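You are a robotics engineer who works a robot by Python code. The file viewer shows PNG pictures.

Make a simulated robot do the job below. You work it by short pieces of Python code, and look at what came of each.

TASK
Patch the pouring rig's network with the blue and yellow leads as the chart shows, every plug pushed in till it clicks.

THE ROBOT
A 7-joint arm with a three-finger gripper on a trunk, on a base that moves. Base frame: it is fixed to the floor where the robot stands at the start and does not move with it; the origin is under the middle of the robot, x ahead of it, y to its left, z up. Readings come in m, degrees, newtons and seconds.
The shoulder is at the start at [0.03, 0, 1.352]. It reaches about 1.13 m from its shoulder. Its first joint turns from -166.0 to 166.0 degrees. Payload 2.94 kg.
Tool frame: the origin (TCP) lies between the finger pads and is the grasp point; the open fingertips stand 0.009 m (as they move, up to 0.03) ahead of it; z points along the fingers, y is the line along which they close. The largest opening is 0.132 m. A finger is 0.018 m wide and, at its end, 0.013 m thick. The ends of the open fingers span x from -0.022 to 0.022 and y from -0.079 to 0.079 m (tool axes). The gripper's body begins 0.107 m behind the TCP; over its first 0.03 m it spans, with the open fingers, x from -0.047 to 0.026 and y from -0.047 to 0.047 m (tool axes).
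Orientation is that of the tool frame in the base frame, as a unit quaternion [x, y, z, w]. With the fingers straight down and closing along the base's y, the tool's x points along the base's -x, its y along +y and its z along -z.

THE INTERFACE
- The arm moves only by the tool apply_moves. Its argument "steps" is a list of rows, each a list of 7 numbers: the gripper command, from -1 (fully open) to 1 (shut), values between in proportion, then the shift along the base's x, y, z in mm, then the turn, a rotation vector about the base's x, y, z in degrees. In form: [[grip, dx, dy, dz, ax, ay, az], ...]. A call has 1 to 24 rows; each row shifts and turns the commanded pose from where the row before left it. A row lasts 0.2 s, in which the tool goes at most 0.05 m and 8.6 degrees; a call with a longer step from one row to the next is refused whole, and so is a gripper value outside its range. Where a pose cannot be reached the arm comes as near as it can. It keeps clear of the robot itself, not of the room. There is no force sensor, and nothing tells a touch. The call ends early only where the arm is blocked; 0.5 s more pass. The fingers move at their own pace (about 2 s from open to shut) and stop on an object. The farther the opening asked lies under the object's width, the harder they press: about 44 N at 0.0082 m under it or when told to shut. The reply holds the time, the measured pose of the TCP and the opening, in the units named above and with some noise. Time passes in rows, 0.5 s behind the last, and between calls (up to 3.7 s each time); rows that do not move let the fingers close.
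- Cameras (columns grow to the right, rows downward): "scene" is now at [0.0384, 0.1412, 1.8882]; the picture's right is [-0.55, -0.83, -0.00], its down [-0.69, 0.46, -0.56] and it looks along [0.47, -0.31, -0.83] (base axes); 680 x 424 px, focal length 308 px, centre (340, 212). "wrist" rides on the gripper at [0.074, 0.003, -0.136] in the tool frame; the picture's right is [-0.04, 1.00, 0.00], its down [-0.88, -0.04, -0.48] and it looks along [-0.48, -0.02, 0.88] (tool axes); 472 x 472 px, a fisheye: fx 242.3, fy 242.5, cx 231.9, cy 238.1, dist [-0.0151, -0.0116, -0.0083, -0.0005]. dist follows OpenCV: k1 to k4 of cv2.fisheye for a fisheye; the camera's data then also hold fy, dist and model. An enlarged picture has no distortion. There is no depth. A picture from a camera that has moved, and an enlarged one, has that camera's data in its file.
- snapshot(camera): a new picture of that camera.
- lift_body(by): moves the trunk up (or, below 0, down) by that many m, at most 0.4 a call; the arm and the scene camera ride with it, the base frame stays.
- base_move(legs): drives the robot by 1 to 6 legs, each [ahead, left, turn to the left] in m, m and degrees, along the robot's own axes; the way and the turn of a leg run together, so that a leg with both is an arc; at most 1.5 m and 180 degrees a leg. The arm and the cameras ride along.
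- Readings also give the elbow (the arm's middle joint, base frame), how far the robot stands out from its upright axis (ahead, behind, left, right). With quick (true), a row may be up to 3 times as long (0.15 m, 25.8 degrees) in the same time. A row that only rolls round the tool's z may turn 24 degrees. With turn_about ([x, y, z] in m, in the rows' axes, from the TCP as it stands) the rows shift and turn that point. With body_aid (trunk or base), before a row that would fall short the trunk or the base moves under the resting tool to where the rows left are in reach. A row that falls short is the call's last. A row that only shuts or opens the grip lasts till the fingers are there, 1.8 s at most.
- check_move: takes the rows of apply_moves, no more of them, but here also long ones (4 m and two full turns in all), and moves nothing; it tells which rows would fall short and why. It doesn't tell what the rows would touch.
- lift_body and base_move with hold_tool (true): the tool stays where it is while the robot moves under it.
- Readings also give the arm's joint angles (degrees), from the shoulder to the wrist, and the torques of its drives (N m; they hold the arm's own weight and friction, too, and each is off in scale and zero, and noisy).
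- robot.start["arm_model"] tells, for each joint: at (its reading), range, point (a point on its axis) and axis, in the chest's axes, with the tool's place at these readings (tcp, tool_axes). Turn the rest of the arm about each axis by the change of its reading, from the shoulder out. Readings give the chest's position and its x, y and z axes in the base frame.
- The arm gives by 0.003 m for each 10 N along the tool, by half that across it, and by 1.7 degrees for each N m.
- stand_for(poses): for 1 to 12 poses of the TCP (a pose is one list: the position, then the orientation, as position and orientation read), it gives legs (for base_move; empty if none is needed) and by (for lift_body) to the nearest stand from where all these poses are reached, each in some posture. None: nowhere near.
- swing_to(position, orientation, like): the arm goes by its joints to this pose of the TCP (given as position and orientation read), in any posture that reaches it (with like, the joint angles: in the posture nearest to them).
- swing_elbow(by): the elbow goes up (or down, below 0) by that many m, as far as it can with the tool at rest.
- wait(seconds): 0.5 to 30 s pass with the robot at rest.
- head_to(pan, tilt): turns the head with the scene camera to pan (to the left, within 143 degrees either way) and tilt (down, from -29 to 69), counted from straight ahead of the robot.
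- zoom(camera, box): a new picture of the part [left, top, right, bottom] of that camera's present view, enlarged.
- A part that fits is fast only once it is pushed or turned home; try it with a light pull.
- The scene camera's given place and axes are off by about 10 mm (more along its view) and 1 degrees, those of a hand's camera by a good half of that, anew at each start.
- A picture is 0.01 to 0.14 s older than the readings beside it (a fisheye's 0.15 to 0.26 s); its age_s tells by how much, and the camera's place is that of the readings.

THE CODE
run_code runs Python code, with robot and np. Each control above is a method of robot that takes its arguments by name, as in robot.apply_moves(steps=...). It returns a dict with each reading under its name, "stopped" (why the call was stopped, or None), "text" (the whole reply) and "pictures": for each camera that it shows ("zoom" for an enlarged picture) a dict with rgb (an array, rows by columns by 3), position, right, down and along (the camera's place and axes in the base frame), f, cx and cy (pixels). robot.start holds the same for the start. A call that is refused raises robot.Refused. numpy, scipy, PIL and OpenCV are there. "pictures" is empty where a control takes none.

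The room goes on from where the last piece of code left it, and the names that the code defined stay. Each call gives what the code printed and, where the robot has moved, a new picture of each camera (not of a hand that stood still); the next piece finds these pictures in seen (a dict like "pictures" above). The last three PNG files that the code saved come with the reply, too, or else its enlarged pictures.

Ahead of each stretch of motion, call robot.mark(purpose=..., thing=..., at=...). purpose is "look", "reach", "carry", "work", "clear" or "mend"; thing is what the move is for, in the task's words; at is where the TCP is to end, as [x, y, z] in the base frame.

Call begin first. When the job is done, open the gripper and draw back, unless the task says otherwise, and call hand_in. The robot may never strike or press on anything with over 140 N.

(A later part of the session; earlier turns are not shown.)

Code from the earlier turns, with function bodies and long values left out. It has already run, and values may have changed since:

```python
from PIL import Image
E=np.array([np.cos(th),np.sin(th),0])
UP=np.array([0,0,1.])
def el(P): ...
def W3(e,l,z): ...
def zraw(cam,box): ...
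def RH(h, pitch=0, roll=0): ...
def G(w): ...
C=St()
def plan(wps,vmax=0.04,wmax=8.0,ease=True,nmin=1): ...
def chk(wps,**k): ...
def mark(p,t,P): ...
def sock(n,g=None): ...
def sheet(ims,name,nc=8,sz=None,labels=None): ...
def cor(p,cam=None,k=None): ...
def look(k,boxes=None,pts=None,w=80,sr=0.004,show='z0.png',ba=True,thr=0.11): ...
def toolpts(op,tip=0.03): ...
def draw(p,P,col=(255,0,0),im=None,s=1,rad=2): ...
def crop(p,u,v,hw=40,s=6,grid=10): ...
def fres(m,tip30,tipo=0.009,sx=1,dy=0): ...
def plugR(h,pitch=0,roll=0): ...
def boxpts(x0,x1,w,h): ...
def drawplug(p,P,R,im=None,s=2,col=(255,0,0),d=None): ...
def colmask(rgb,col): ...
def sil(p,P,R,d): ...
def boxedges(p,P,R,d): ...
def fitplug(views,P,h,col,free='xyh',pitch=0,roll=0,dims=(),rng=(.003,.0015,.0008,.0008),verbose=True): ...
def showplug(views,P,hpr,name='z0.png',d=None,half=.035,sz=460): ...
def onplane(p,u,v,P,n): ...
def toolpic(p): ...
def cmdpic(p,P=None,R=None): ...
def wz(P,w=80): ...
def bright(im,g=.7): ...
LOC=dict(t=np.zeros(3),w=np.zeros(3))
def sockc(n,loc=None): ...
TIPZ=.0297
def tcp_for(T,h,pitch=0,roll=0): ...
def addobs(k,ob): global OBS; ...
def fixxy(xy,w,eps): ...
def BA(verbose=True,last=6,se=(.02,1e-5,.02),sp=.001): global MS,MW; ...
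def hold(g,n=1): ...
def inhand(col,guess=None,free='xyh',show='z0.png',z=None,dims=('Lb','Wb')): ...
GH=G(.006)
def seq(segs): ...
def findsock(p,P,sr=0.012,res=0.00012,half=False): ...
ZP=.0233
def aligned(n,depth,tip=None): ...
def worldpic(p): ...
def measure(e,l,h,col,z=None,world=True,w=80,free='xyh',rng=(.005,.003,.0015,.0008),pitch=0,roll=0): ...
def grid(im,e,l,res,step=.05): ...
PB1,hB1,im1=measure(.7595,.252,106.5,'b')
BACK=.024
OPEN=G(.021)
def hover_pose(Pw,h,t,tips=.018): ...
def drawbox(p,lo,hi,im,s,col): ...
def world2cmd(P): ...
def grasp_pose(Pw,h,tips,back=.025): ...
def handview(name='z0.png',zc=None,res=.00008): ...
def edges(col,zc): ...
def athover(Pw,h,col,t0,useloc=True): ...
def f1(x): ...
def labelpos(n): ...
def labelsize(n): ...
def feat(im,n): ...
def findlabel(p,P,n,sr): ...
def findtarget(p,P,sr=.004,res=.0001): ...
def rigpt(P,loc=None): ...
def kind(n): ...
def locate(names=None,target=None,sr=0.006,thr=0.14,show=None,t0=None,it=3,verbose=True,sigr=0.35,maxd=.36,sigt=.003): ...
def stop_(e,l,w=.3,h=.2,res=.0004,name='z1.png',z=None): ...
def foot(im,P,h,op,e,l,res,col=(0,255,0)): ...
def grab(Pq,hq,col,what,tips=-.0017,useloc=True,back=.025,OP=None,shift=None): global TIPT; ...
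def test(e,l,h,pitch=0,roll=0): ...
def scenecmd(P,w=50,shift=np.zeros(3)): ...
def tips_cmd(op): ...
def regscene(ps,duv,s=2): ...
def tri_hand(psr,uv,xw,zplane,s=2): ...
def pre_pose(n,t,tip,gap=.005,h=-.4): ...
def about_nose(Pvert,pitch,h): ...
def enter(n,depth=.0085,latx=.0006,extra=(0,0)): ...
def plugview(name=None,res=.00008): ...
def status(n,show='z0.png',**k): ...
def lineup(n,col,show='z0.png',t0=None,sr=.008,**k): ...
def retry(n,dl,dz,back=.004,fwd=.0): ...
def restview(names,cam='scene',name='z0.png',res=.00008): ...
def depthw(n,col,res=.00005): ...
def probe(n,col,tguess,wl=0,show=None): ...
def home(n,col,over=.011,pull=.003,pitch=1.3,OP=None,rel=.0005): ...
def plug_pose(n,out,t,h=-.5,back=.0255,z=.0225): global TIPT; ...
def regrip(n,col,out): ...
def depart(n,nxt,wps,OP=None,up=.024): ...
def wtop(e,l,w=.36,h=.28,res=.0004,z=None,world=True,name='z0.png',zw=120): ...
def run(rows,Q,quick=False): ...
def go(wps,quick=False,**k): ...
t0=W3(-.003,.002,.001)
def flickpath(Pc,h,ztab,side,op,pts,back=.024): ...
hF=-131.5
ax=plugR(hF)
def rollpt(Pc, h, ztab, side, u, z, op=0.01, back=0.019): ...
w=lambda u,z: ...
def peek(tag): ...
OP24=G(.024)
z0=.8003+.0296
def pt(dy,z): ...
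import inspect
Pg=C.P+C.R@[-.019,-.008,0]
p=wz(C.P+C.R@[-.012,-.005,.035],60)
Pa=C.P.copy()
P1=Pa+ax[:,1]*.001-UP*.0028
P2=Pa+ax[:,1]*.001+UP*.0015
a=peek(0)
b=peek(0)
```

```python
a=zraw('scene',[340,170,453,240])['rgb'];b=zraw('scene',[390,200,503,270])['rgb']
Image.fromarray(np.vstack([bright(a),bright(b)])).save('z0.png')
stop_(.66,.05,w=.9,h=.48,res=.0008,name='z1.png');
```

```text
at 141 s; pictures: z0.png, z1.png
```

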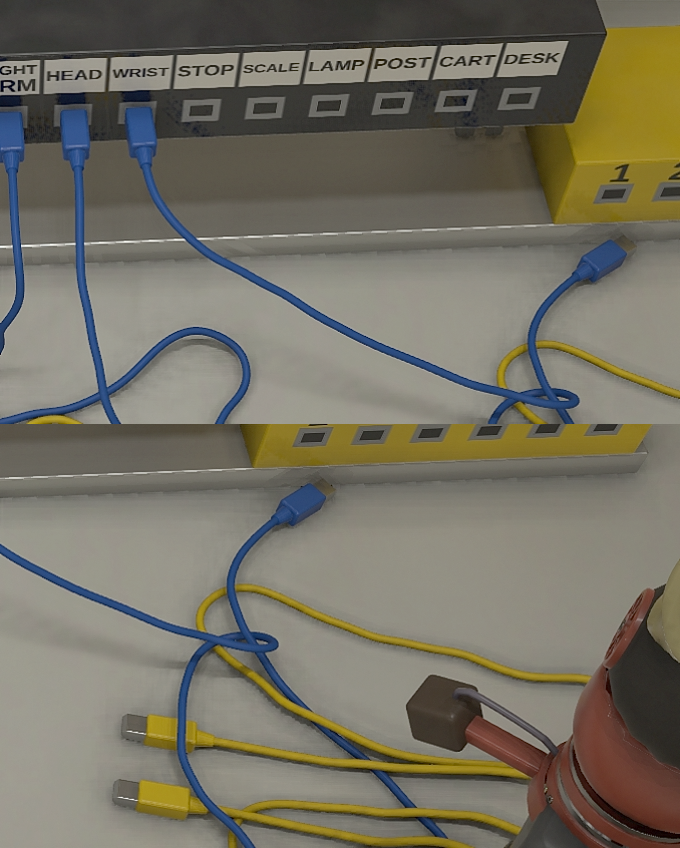

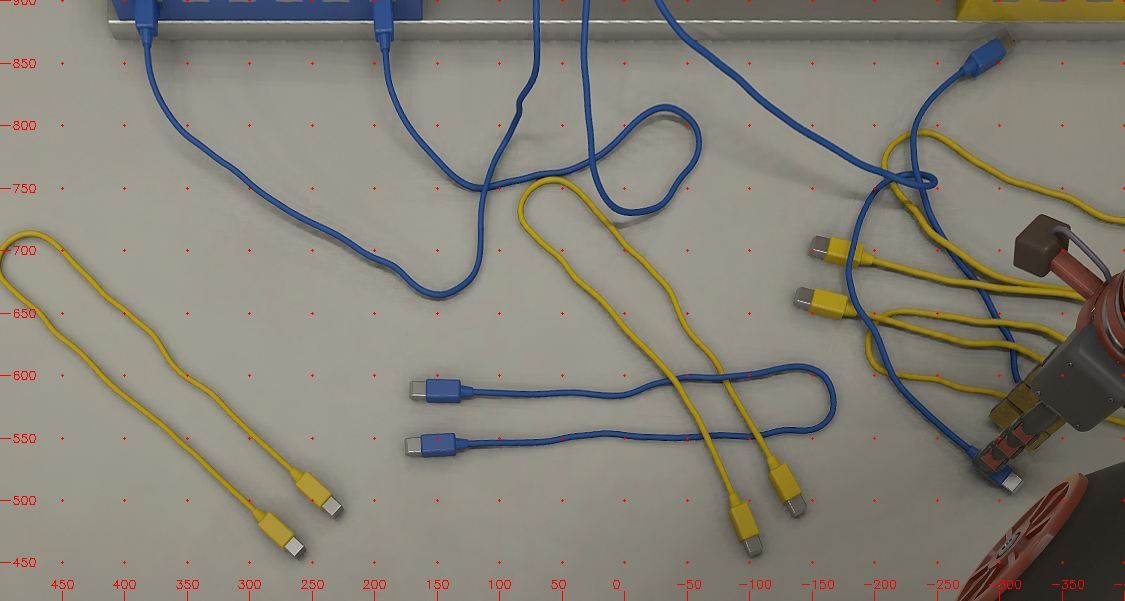

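```python
hF2=hF+5;ax2=plugR(hF2)
P1=C.P+UP*.007-ax[:,1]*.004
P2=C.P+UP*.007-ax[:,1]*.025+ax[:,0]*.006
mark('mend','lay blue plug flat',P2)
go([(P1,hF+1,OP24),(P2,hF2,OP24)],vmax=.01)
p=wz(C.P+C.R@[-.006,0,.042],70)
Pg=C.P+C.R@[-.014,.003,0];Pg[2]=z0-ZP+.001
Pq,hq,_=fitplug([p],Pg,hF2,'b',free='xyh',roll=90,rng=(.005,.003,.0015,.0008))
print(np.round(C.R.T@(Pq-C.P)*1000,1))
Image.fromarray(np.vstack([peek(0),np.pad(showplug([p],Pq,hq,None,sz=460)[0],((0,0),(0,492),(0,0)))])).save('z0.png')
```

```text
t=142.6 cmd elz=[ 0.5131 -0.2816  0.8514] h=-126.5 err_mm=[-1.7  0.3 -0.4] rot=[ 0.19  0.13 -0.23] open=0.0244 stop=None q=[53.7, 11.5, 40.2, 112.8, 0.5, 15.5, 87.5] trunk=1.1829
plug elz [ 508.7 -297.3  807.6] h,p,r [-125.    0.   90.] {} n [82] inl 54
[-15.2   5.8  43.8]
at 144 s; pictures: scene, wrist, z0.png
```

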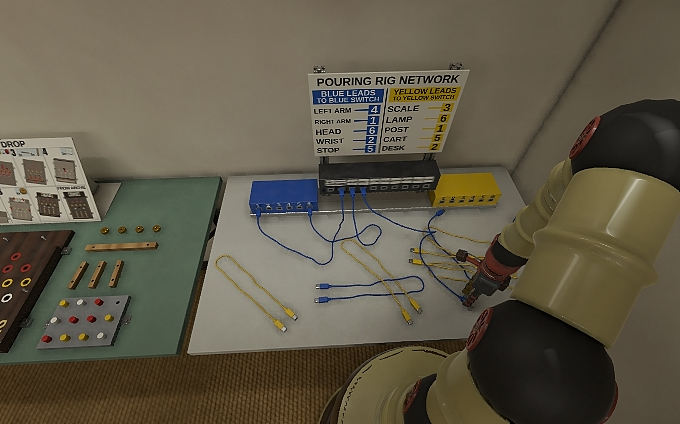

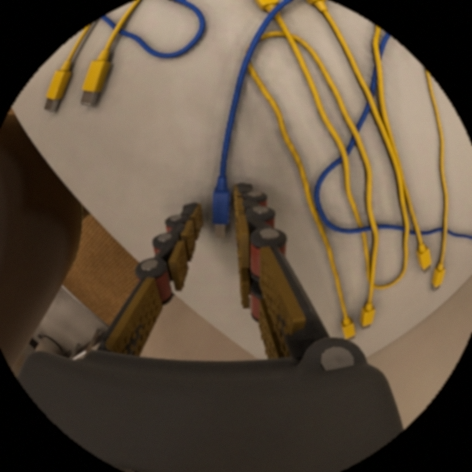

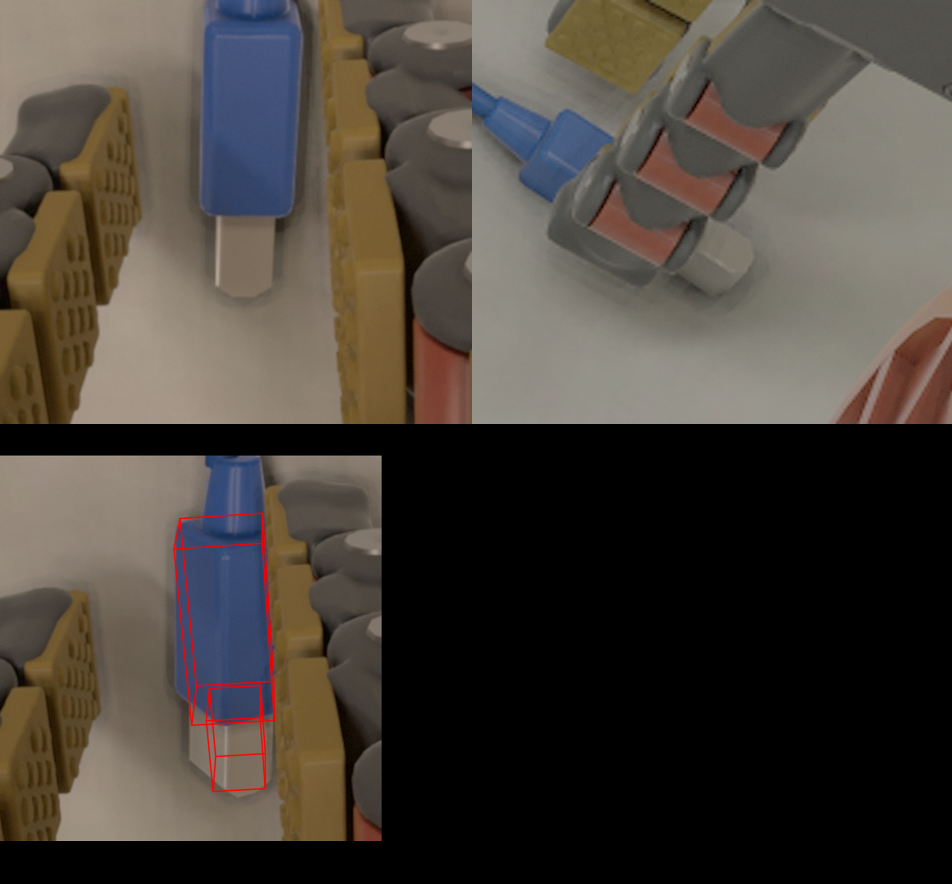

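```python
p=wz(C.P+C.R@[-.006,0,.042],70)
Pg=C.P+C.R@[-.015,.002,0];Pg[2]=z0-ZP+.001
Pq,hq,_=fitplug([p],Pg,hF2,'b',free='xyh',roll=90,rng=(.005,.003,.0015,.0008))
print(np.round(C.R.T@(Pq-C.P)*1000,1))
showplug([p],Pq,hq,'z0.png',sz=600);
```

```text
plug elz [ 505.2 -292.   807.6] h,p,r [-131.7    0.    90. ] {} n [106] inl 88
[-13.   -0.1  43.8]
at 144 s; pictures: z0.png
```

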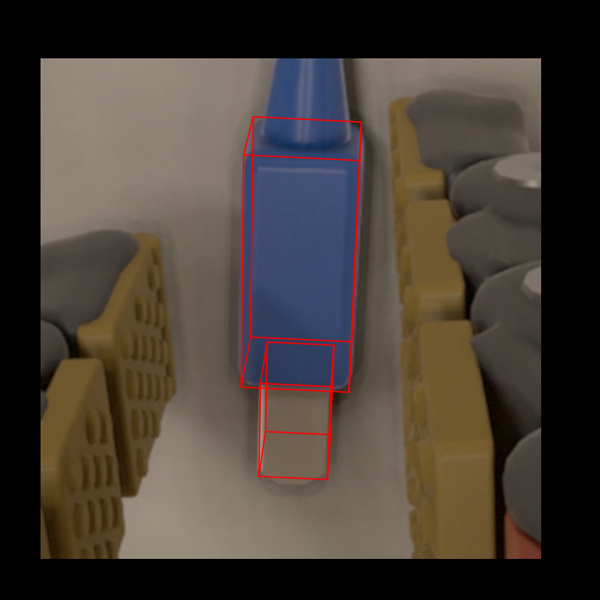

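```python
hF=hq[0];ax=plugR(hF);Ty=RH(hF)[:,1];Pside=Pq.copy()
Pb=Pq-ax[:,0]*.015-Ty*.0061
def pt(dy,z): P=Pb-Ty*dy/1000;P[2]=z0+z/1000;return (P,hF,OP24)
print(np.round(Ty@ax[:,1],2))
mark('mend','lay blue plug flat',pt(10.3,14.1)[0])
seq([('go',[pt(-1.5,13),pt(-1,5)],dict(vmax=.007)),('go',[pt(1.5,8.3),pt(3.8,11),pt(7,13.1),pt(11,14.1)],dict(vmax=.004))])
a=peek(0);b=peek(0)
Image.fromarray(np.vstack([a,b])).save('z0.png')
```

```text
1.0
t=146.1 cmd elz=[ 0.5024 -0.2694  0.844 ] h=-131.7 err_mm=[-2.3  0.8  0. ] rot=[0.23 0.28 0.23] open=0.0244 stop=None q=[53.3, 11.0, 41.4, 114.4, 0.4, 13.6, 92.9] trunk=1.1829
at 146 s; pictures: scene, wrist, z0.png
```

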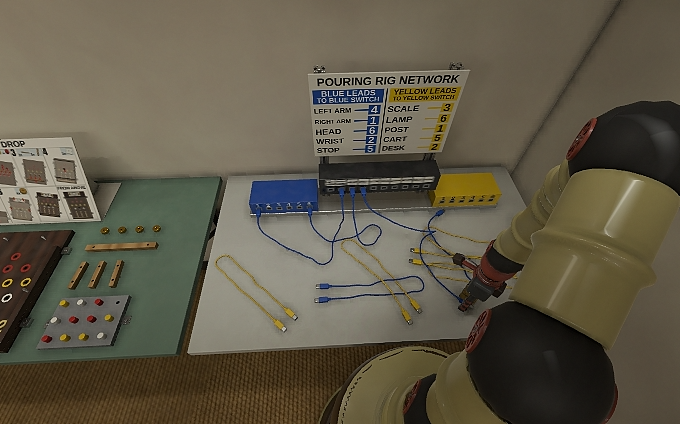

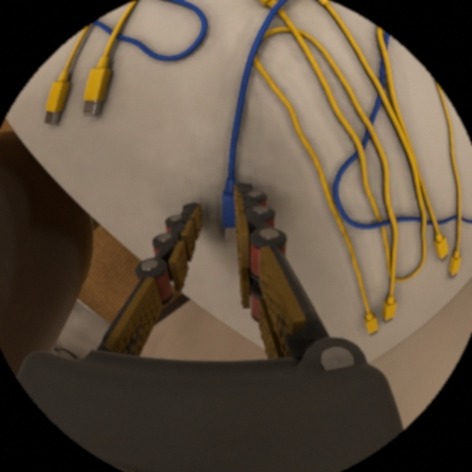

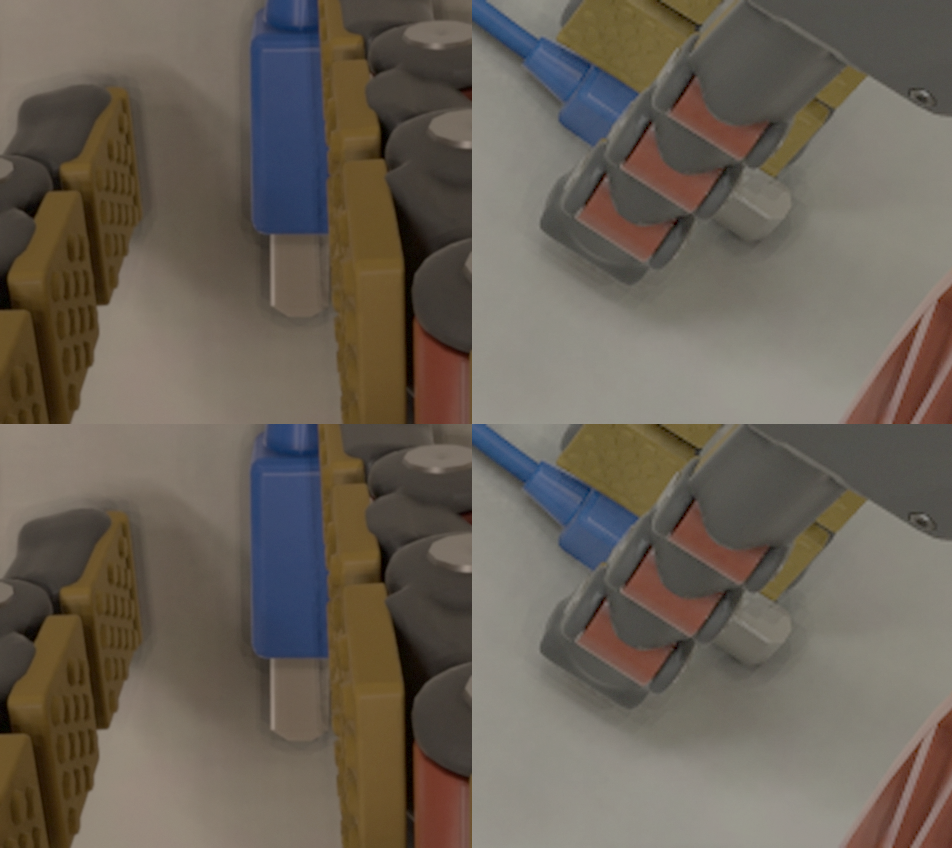

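```python
Pb=pt(11,0)[0]
mark('mend','lay blue plug flat',pt(7.5,13.3)[0])
seq([('go',[pt(-1.2,11),pt(-1,5.5)],dict(vmax=.006,ease=False)),('go',[pt(.8,7),pt(2.5,9.8),pt(4.8,11.8),pt(7.5,13.3)],dict(vmax=.001,ease=False))])
a=peek(0);b=peek(0)
Image.fromarray(np.vstack([a,b])).save('z0.png')
```

```text
t=149.2 cmd elz=[ 0.4968 -0.2644  0.8432] h=-131.7 err_mm=[-1.6  1.7  1.8] rot=[ 0.16 -0.04 -0.24] open=0.0244 stop=None q=[53.2, 10.3, 41.8, 115.3, 0.6, 12.6, 93.3] trunk=1.1829
at 149 s; pictures: scene, wrist, z0.png
```

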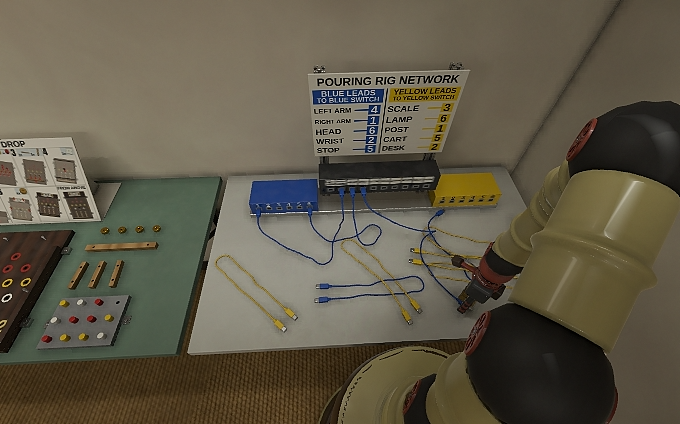

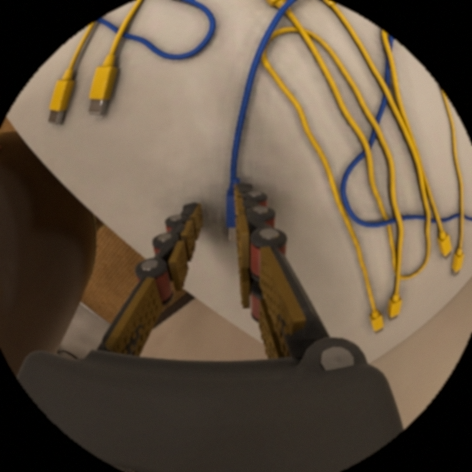

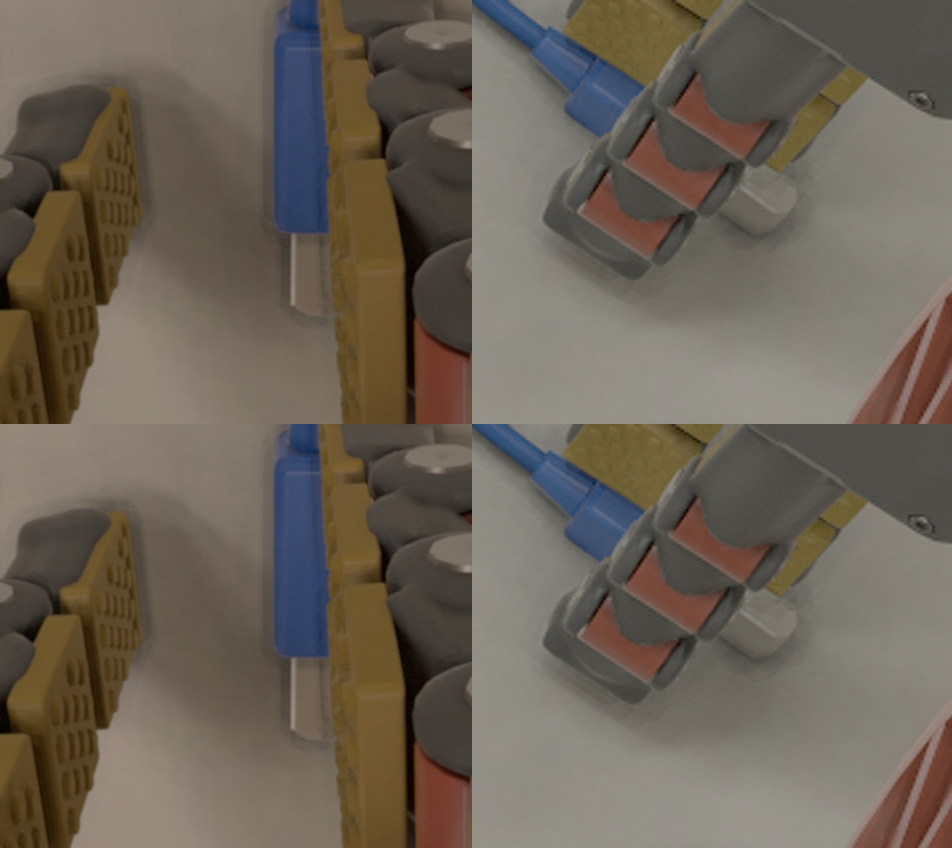

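```python
Pside=C.P+C.R@[-.0148,.0095,0]
Pb=Pside-ax[:,0]*.0195+Ty*.0061
def pt(dy,z): P=Pb+Ty*dy/1000;P[2]=z0+z/1000;return (P,hF,OP24)
print(np.round(C.R.T@(pt(-1,5)[0]-C.P)*1000,1))
mark('mend','lay blue plug flat',pt(20,13)[0])
seq([('go',[pt(-7,14),pt(-2,9),pt(-1,4.5)],dict(vmax=.007,ease=False)),('go',[pt(1.5,7.8),pt(3.5,10.5),pt(6.5,12.5),pt(10.3,13.4)],dict(vmax=.0018,ease=False))])
a=peek(0);b=peek(0)
Image.fromarray(np.vstack([a,b])).save('z0.png')
```

```text
[ 4.7 14.6  8.3]
t=152.3 cmd elz=[ 0.5193 -0.2781  0.8433] h=-131.7 err_mm=[-1.3  1.3  0.5] rot=[ 0.19  0.12 -0.24] open=0.0244 stop=None q=[52.8, 12.6, 40.6, 111.8, 0.4, 15.1, 93.9] trunk=1.1829
at 153 s; pictures: scene, wrist, z0.png
```

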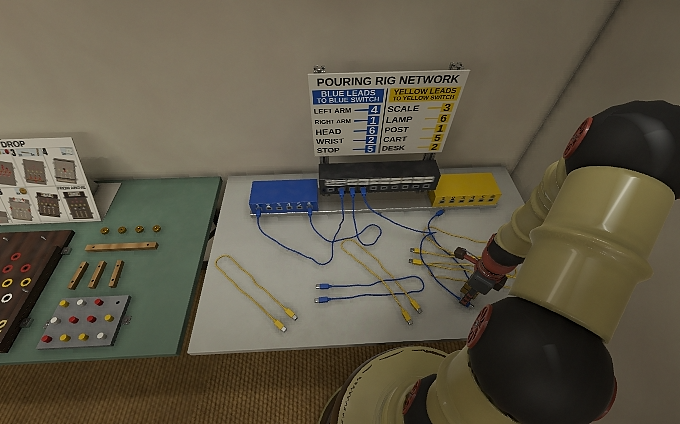

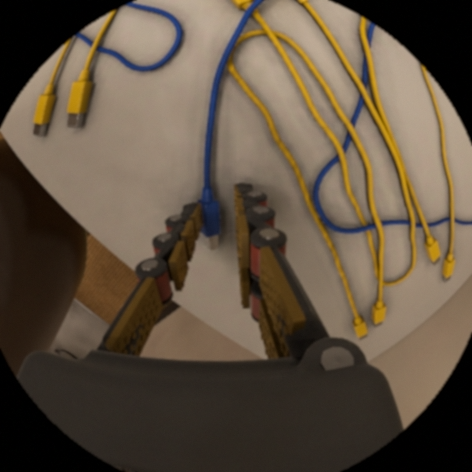

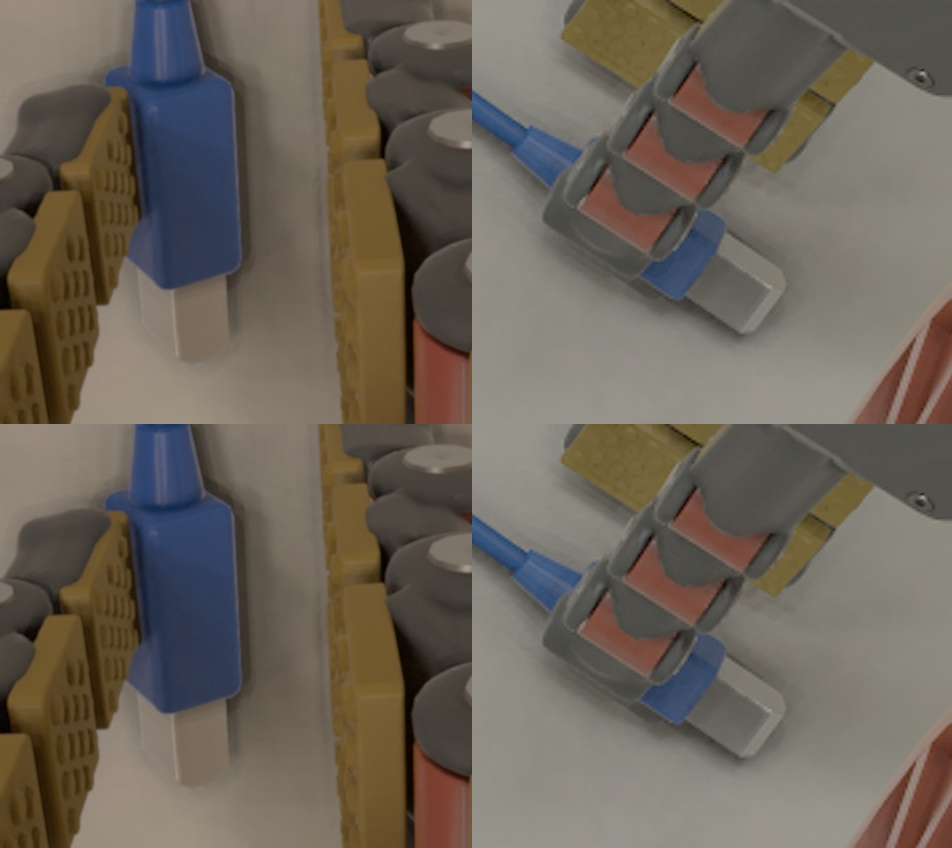

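```python
mark('mend','lay blue plug flat',pt(22,10.4)[0])
go([pt(13.5,13.8),pt(17,13.6),pt(20,12.5),pt(22,10.4)],vmax=.0028,ease=False)
a=peek(0)
p=wz(C.P+C.R@[-.012,-.005,.035],60)
Pg=C.P+C.R@[-.020,-.007,0];Pg[2]=z0-ZP
Pq,hq,_=fitplug([p],Pg,hF+3,'b',free='xyhr',roll=5,rng=(.003,.0015,.0008))
print(np.round(C.R.T@(Pq-C.P)*1000,1))
Image.fromarray(np.vstack([a,np.pad(showplug([p],Pq,hq,None,sz=460)[0],((0,0),(0,492),(0,0)))])).save('z0.png')
```

```text
t=153.8 cmd elz=[ 0.5281 -0.2859  0.8403] h=-131.7 err_mm=[-1.1  2.1  2. ] rot=[ 0.19  0.12 -0.24] open=0.0244 stop=None q=[52.8, 13.9, 40.2, 110.1, 0.3, 15.9, 94.0] trunk=1.1829
plug elz [ 507.9 -294.2  806.6] h,p,r [-131.4    0.     9.6] {} n [66] inl 63
[-19.5  -9.5  33.7]
at 154 s; pictures: scene, wrist, z0.png
```

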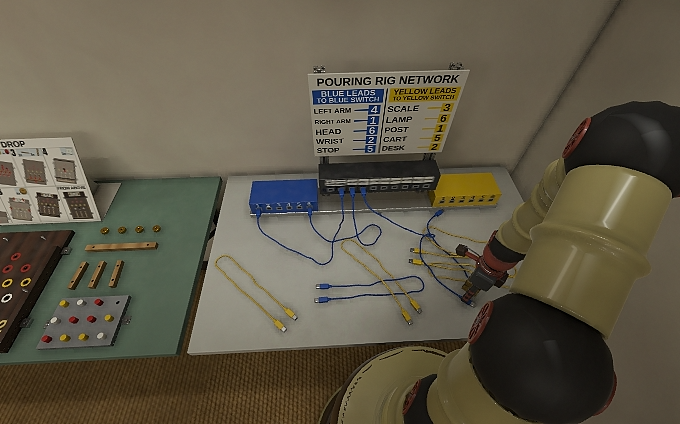

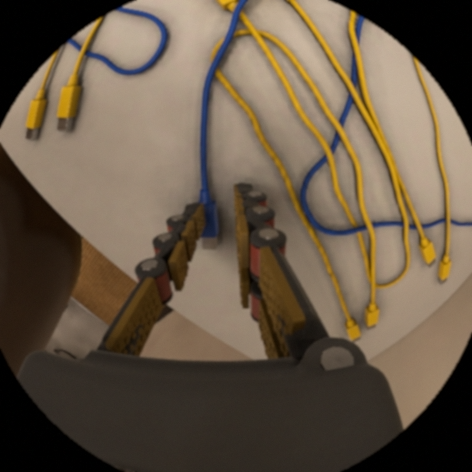

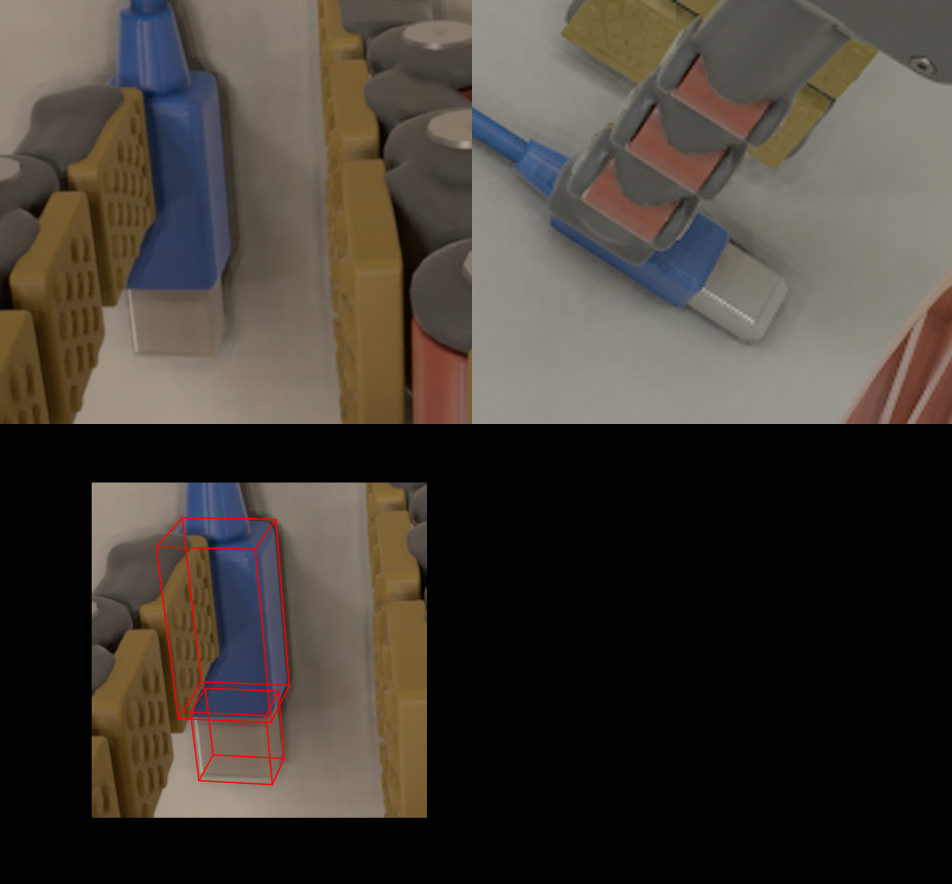

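```python
Pa=C.P.copy();Tx=C.R[:,0]
def q_(dx,dy,z): P=Pa+Tx*dx/1000+Ty*dy/1000;P[2]=z0+z/1000;return P
K=[(q_(0,0,12.7),OP24),(q_(5.5,-10.5,14),OP24),(q_(5.5,-10.2,7),OP24),(q_(5.5,-9.6,4.5),G(.0165)),(q_(5.5,-9.4,1.3),G(.0165)),(q_(5.5,-9.4,-2),GH),(q_(5.5,-9.4,-2),GH)]
rows=[];Q=[];P=Pa
for Pn,g in K:
    rows.append([float(g)]+[float(x) for x in (Pn-P)*1000]+[0,0,0]);Q.append(np.r_[Pn,hF,g,0,0]);P=Pn
mark('reach','blue plug of the WRIST lead',K[-1][0])
r=run(rows,np.array(Q));print(r['joint torques'])
PB=0
xf,ys,xt,ym=edges('b',ZP+.0001)
im=handview(None)[0]
a=peek(0)
Image.fromarray(im).save('z0.png');Image.fromarray(a).save('z1.png')
```

```text
t=155.4 cmd elz=[ 0.5247 -0.2756  0.8279] h=-131.7 err_mm=[-1.5  2.4  3.3] rot=[-0.26 -0.02 -0.24] open=0.0155 stop=None q=[51.8, 14.1, 41.5, 110.7, -0.4, 13.5, 95.6] trunk=1.1826
[0.5, -17.09, -15.74, -4.81, -0.09, -0.23, 0.13]
held: front x -24.00  side y -6.97 -6.94  nose end x -35.15 nose side y -5.20
at 155 s; pictures: scene, wrist, z0.png, z1.png
```

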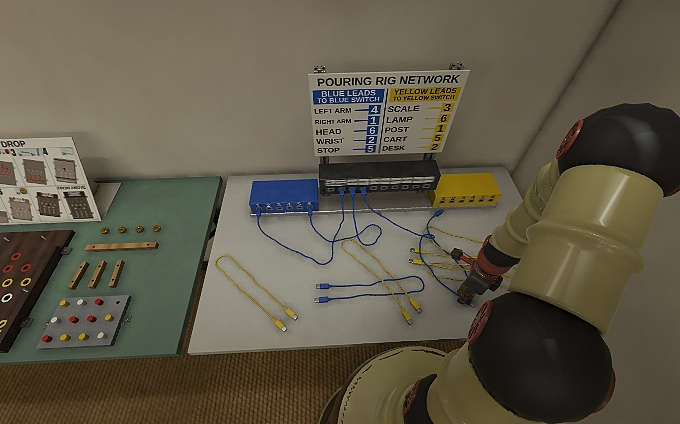

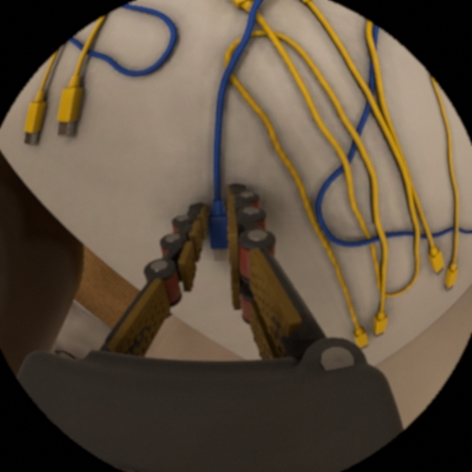

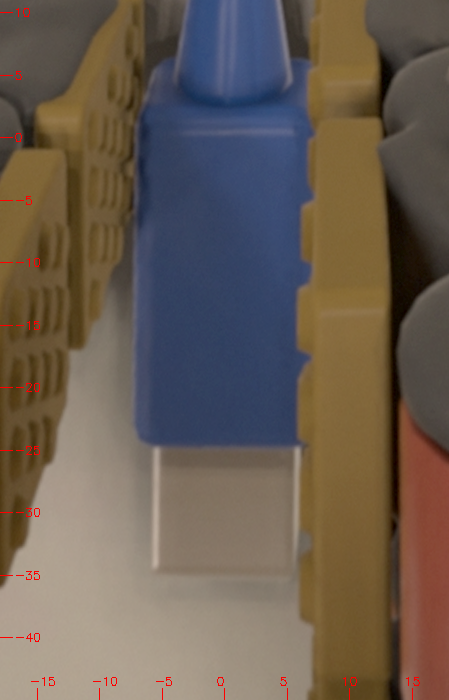

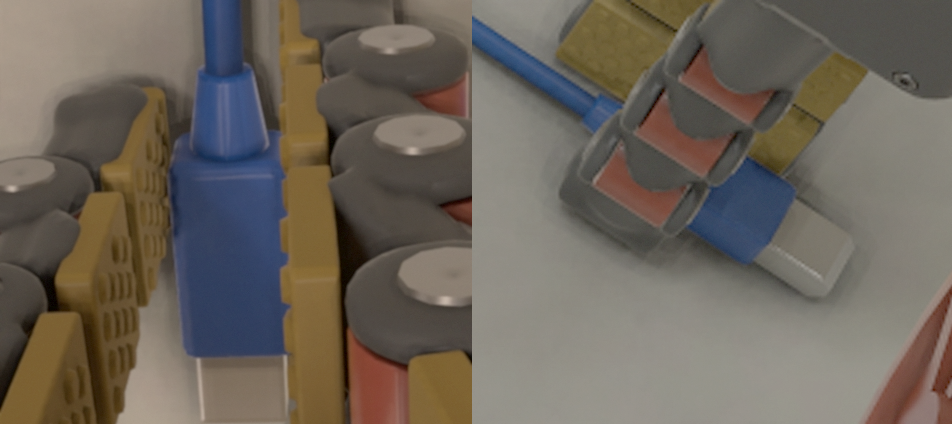

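```python
r=robot.snapshot(camera='wrist');print({k:r[k] for k in r if k not in('pictures','text')})
xf,ys,xt,ym=edges('b',ZP+.0001)
```

```text
{'stopped': None, 'taken': ''}
held: front x -24.00  side y -6.97 -6.94  nose end x -35.10 nose side y -5.20
at 155 s; pictures: 1431_zoom.png
```

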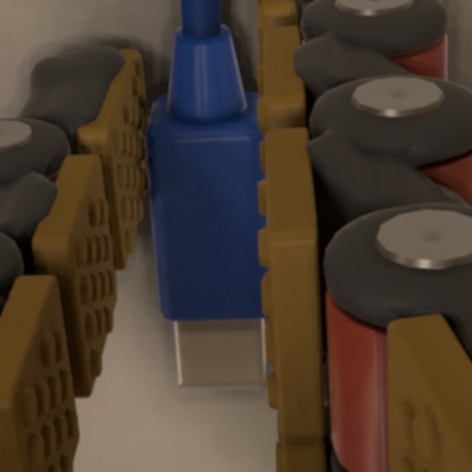

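```python
TIPT=np.array([xf-.0116,-.0004,ZP+.0006]);PB=0
n='b2';t0=W3(.006,-.003,0)
pre=pre_pose(n,t0,TIPT)
wps=[(W3(.535,-.262,.865),-126,GH),(W3(.57,-.1,.895),-95,GH),(W3(.63,.13,.90),-50,GH),(W3(.74,.30,.895),-12,GH),(pre+W3(-.018,0,.008),-.4,GH),(pre,-.4,GH)]
chk(wps)
mark('carry','blue plug to blue socket 2',pre)
go(wps)
lineup(n,'b',t0=t0);
```

```text
21 rows: every row is in reach
t=160.7 cmd elz=[0.8381 0.3326 0.8713] h=-0.4 err_mm=[-1.   1.2  0.3] rot=[-0.03  0.23 -0.03] open=0.0155 stop=None q=[-14.7, 47.9, 19.7, 62.7, 0.1, 49.6, 30.2] trunk=1.1831
locate t [ 4.48 -4.09 -0.13] w [ 0.02  0.21 -0.2 ] sd [0.36 0.18 0.51] m:b2=0.04 m:b4=0.14 l:b4=0.14 m:b5=0.11 l:b5=0.09 l:b6=0.15
held: front x -24.59  side y -7.29 -7.08  nose end x -35.94 nose side y -6.10
socket in tool [-39.01  -1.58  24.16]  miss (ahead, left, up) mm [ 3.41 -1.2  -0.26]
at 161 s; pictures: scene, wrist, z2.png, z0.png
```

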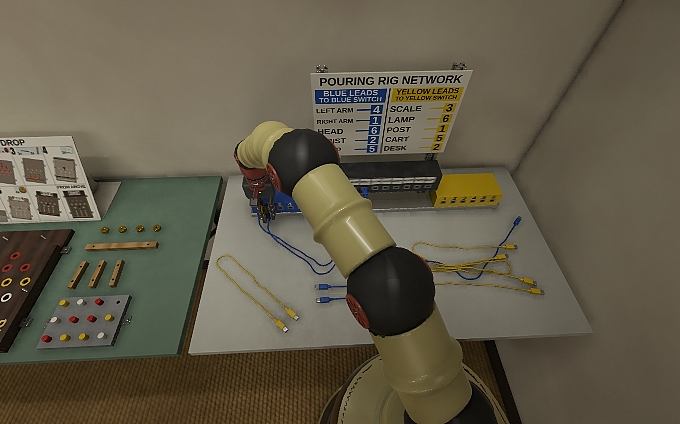

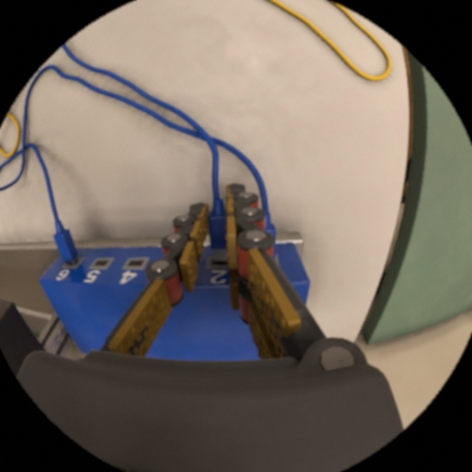

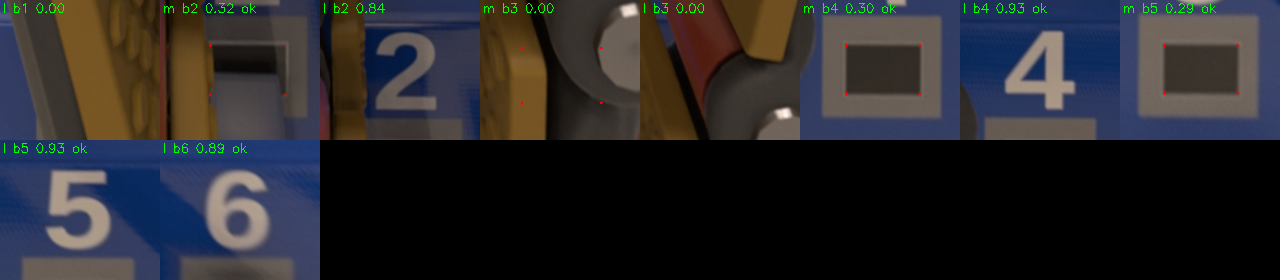

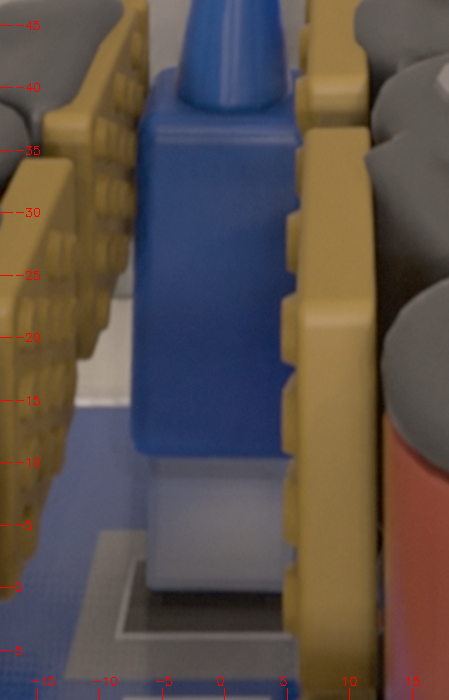

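```python
TIPT[0]=-.0245-.0116
d,_=enter(n)
```

```text
t=162.1 cmd elz=[0.8495 0.3309 0.871 ] h=-0.3 err_mm=[-10.8   2.7   0.6] rot=[-0.04  1.15  0.4 ] open=0.0148 stop=None q=[-14.2, 49.7, 18.8, 60.8, 0.9, 51.6, 28.7] trunk=1.1825
[12.52, -37.97, -31.96, -19.92, -3.39, -5.59, 0.19]
t [14.6 -4.  -0.5] sd [0.76 0.35 0.99] nose depth -1.84  socket left 0.32 up -0.18
at 162 s; pictures: scene, wrist, z0.png
```

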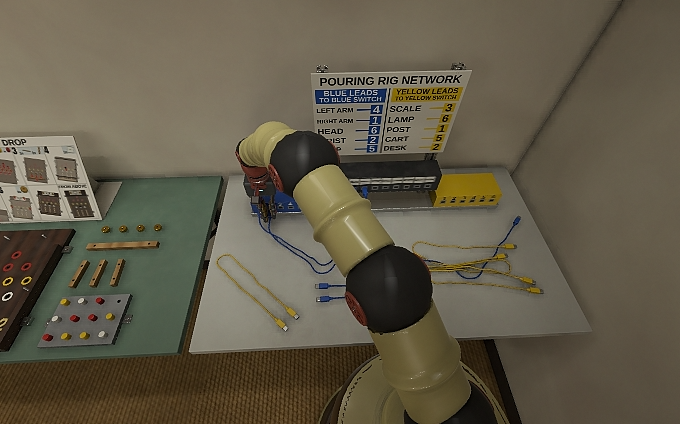

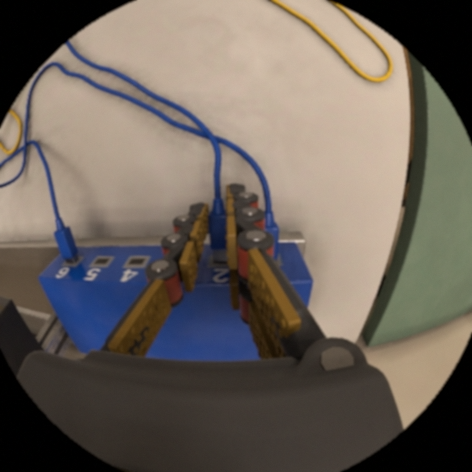

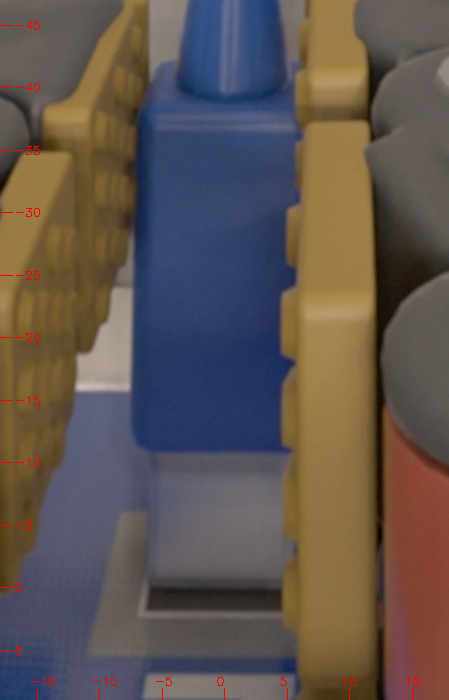

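```python
ps=scenecmd(sock(n)-E*.012,26)
Image.fromarray(bright(ps['rgb'],.55)).resize((1020,636),Image.BICUBIC).save('z0.png')
p=wz(sockc(n),40);Image.fromarray(bright(p['rgb'],.55)).resize((708,708),Image.BICUBIC).save('z1.png')
```

```text
at 162 s; pictures: z0.png, z1.png
```

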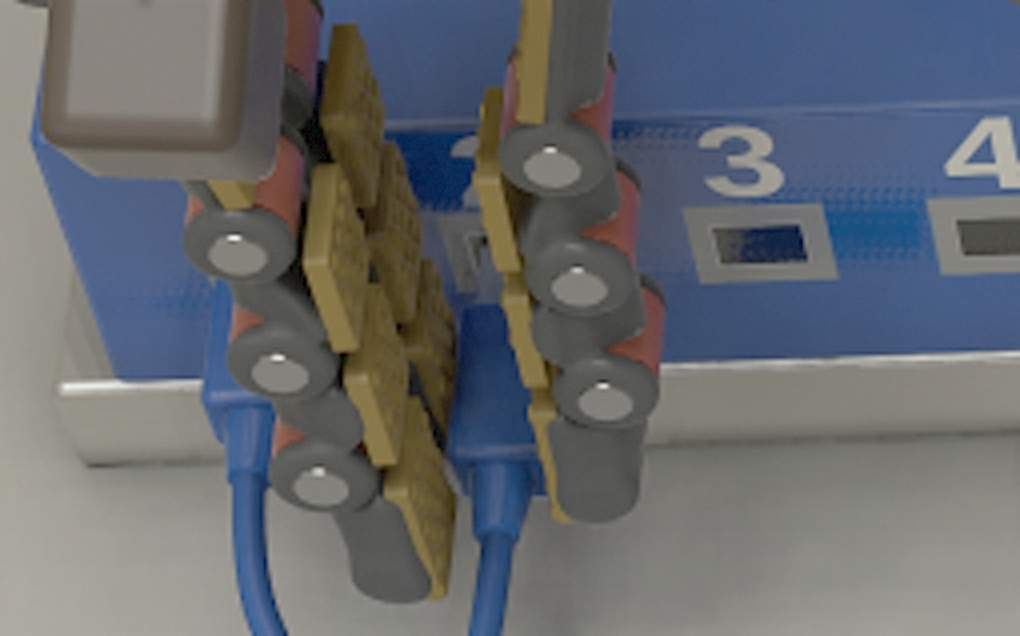

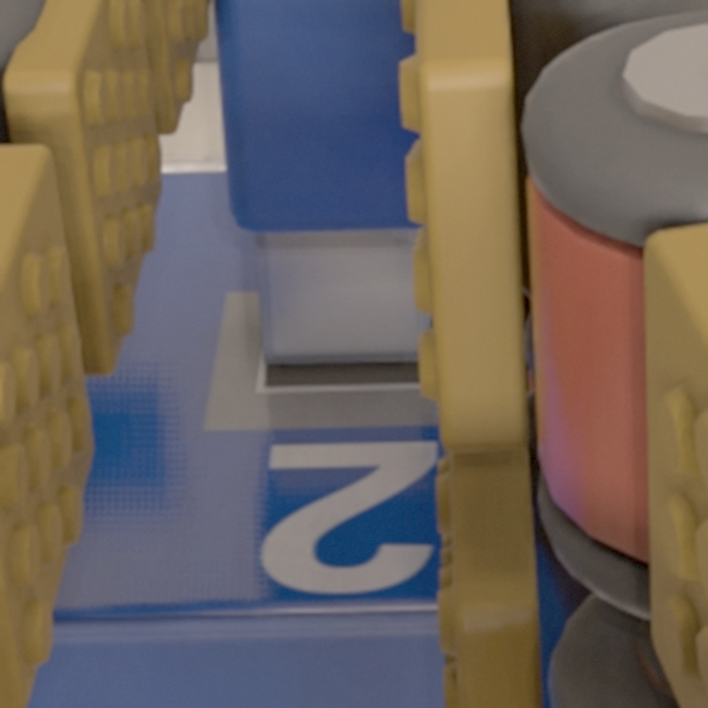

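```python
TIPT+=np.array([-.0006,0,.0011])
d,_=retry(n,.0003,.0014,back=.011,fwd=-.0005)
```

```text
t=163.9 cmd elz=[0.849  0.3312 0.8724] h=-0.3 err_mm=[-6.3  2.7 -1.3] rot=[-0.04  0.34  0.29] open=0.0148 stop=None q=[-14.3, 48.9, 19.1, 61.5, 0.4, 50.6, 29.2] trunk=1.1838
[6.76, -37.8, -28.32, -14.56, -1.65, -1.73, 0.19]
t [11.4 -4.   0.5] sd [0.73 0.34 0.93] nose depth 1.64  socket left -0.12 up 0.31
at 164 s; pictures: scene, wrist, z0.png
```

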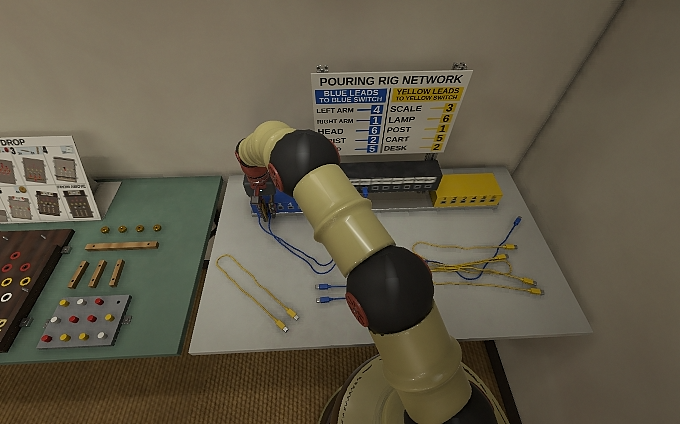

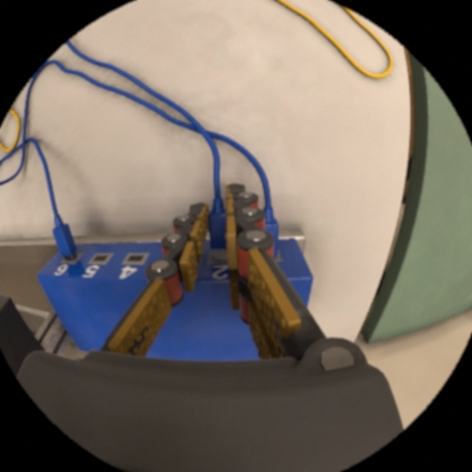

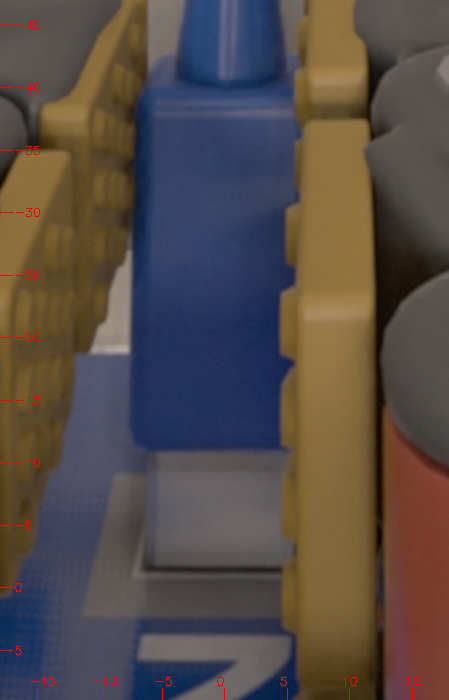

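```python
print(el(C.seat))
ok=home(n,'b',over=.012,pull=.0025,rel=.001)
```

```text
[0.8518 0.3316 0.8722]
t=165.0 cmd elz=[0.8632 0.3316 0.8716] h=-0.3 err_mm=[-14.2   2.3   0.6] rot=[-0.17  1.74  0.17] open=0.0148 stop=None q=[-13.9, 50.9, 18.1, 59.2, 0.5, 52.0, 28.9] trunk=1.1825
t [17.  -3.9 -0.7] sd [0.87 0.47 1.14] nose depth 10.27  socket left -0.11 up -0.50
   force ~25.2 N  j4 -22.2 j5 -3.66  body front -0.99 mm  pitch 0.08
t=165.7 cmd elz=[0.8493 0.3316 0.8722] h=-0.3 err_mm=[-0.3  2.2  0. ] rot=[0.18 0.37 0.17] open=0.0148 stop=None q=[-14.1, 49.5, 18.7, 60.6, 0.5, 51.1, 28.8] trunk=1.1824
t [ 3.1 -3.9 -0.4] sd [0.78 0.36 1.14] nose depth 10.37  socket left -0.25 up -0.38
   force ~1.5 N  j4 -11.2 j5 -1.18  body front -0.56 mm  pitch 0.37
t=167.2 cmd elz=[0.8528 0.3316 0.8722] h=-0.3 err_mm=[-1.3  2.8 -0.6] rot=[ 0.    0.   -0.17] open=0.0207 stop=None q=[-14.1, 49.3, 18.8, 60.7, 0.0, 50.6, 29.8] trunk=1.1819
t [ 3.6 -2.3  0.4] sd [0.54 0.18 0.8 ] nose depth 13.60  socket left 1.53 up 0.28
   force ~0.4 N  j4 -11.1 j5 -0.04  body front -0.05 mm  pitch 0.89
at 167 s; pictures: scene, wrist, z0.png
```

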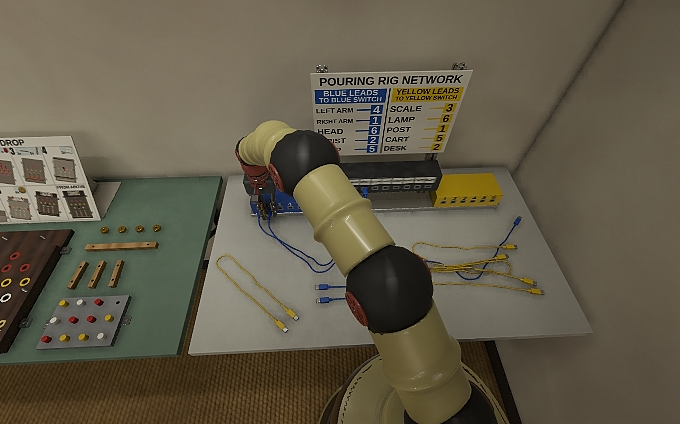

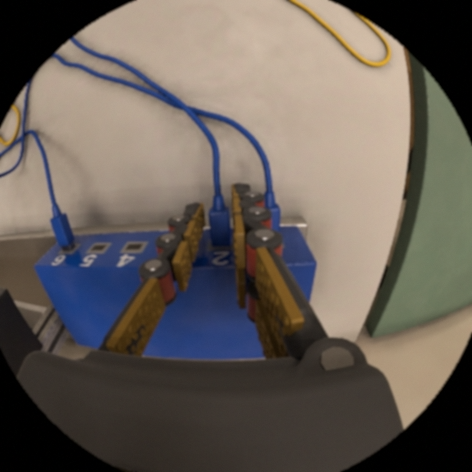

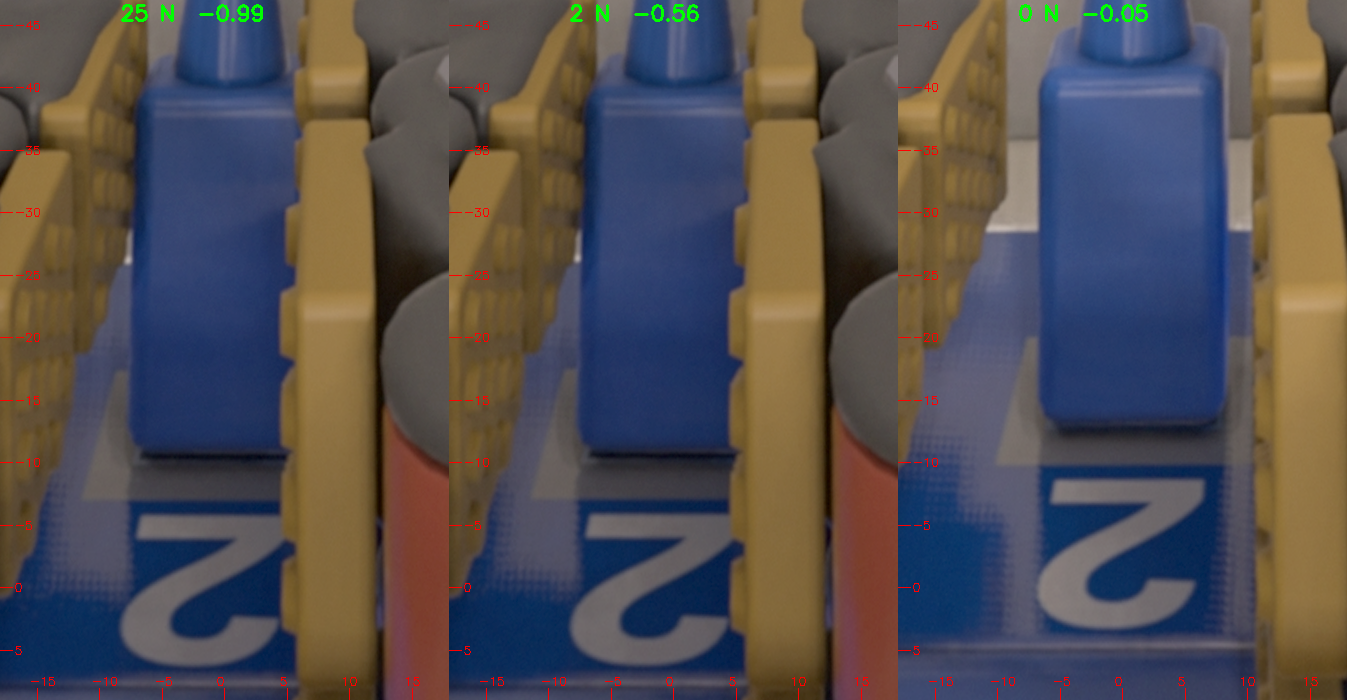

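```python
n='b1';t0=W3(.0045,-.0025,0)
P=plug_pose(n,.002,t0)
print(el(P)-el(C.P))
mark('reach','blue plug in socket 1',P)
go([(C.P+W3(-.002,.002,.020),C.h,OPEN),(P+W3(-.001,-.002,.020),-.3,OPEN),(P,-.3,OPEN)],vmax=.016)
C.w_free=np.zeros(3)
im=probe(n,'b',t0);Image.fromarray(im).save('z0.png')
restview(['b2','b6'],cam='wrist',name='z1.png')
```

```text
[-0.0036  0.0376 -0.0023]
t=169.0 cmd elz=[0.8492 0.3692 0.8699] h=-0.3 err_mm=[-2.9  1.9  0.2] rot=[ 0.    0.   -0.13] open=0.0207 stop=None q=[-16.8, 52.1, 17.5, 57.5, 0.0, 52.6, 32.4] trunk=1.1819
t [ 6.7 -2.5  0.2] sd [0.46 0.16 0.66] nose depth 7.04  socket left -0.36 up 0.04
   force ~0.4 N  j4 -11.4 j5 0.16  body front -2.05 mm  pitch 0.44
b2 front at -2.48 label 0.07 [0. 0. 0.]
b6 front at -5.52 label 0.85 [-0.    0.51 -0.05]
at 169 s; pictures: scene, wrist, z0.png, z1.png
```

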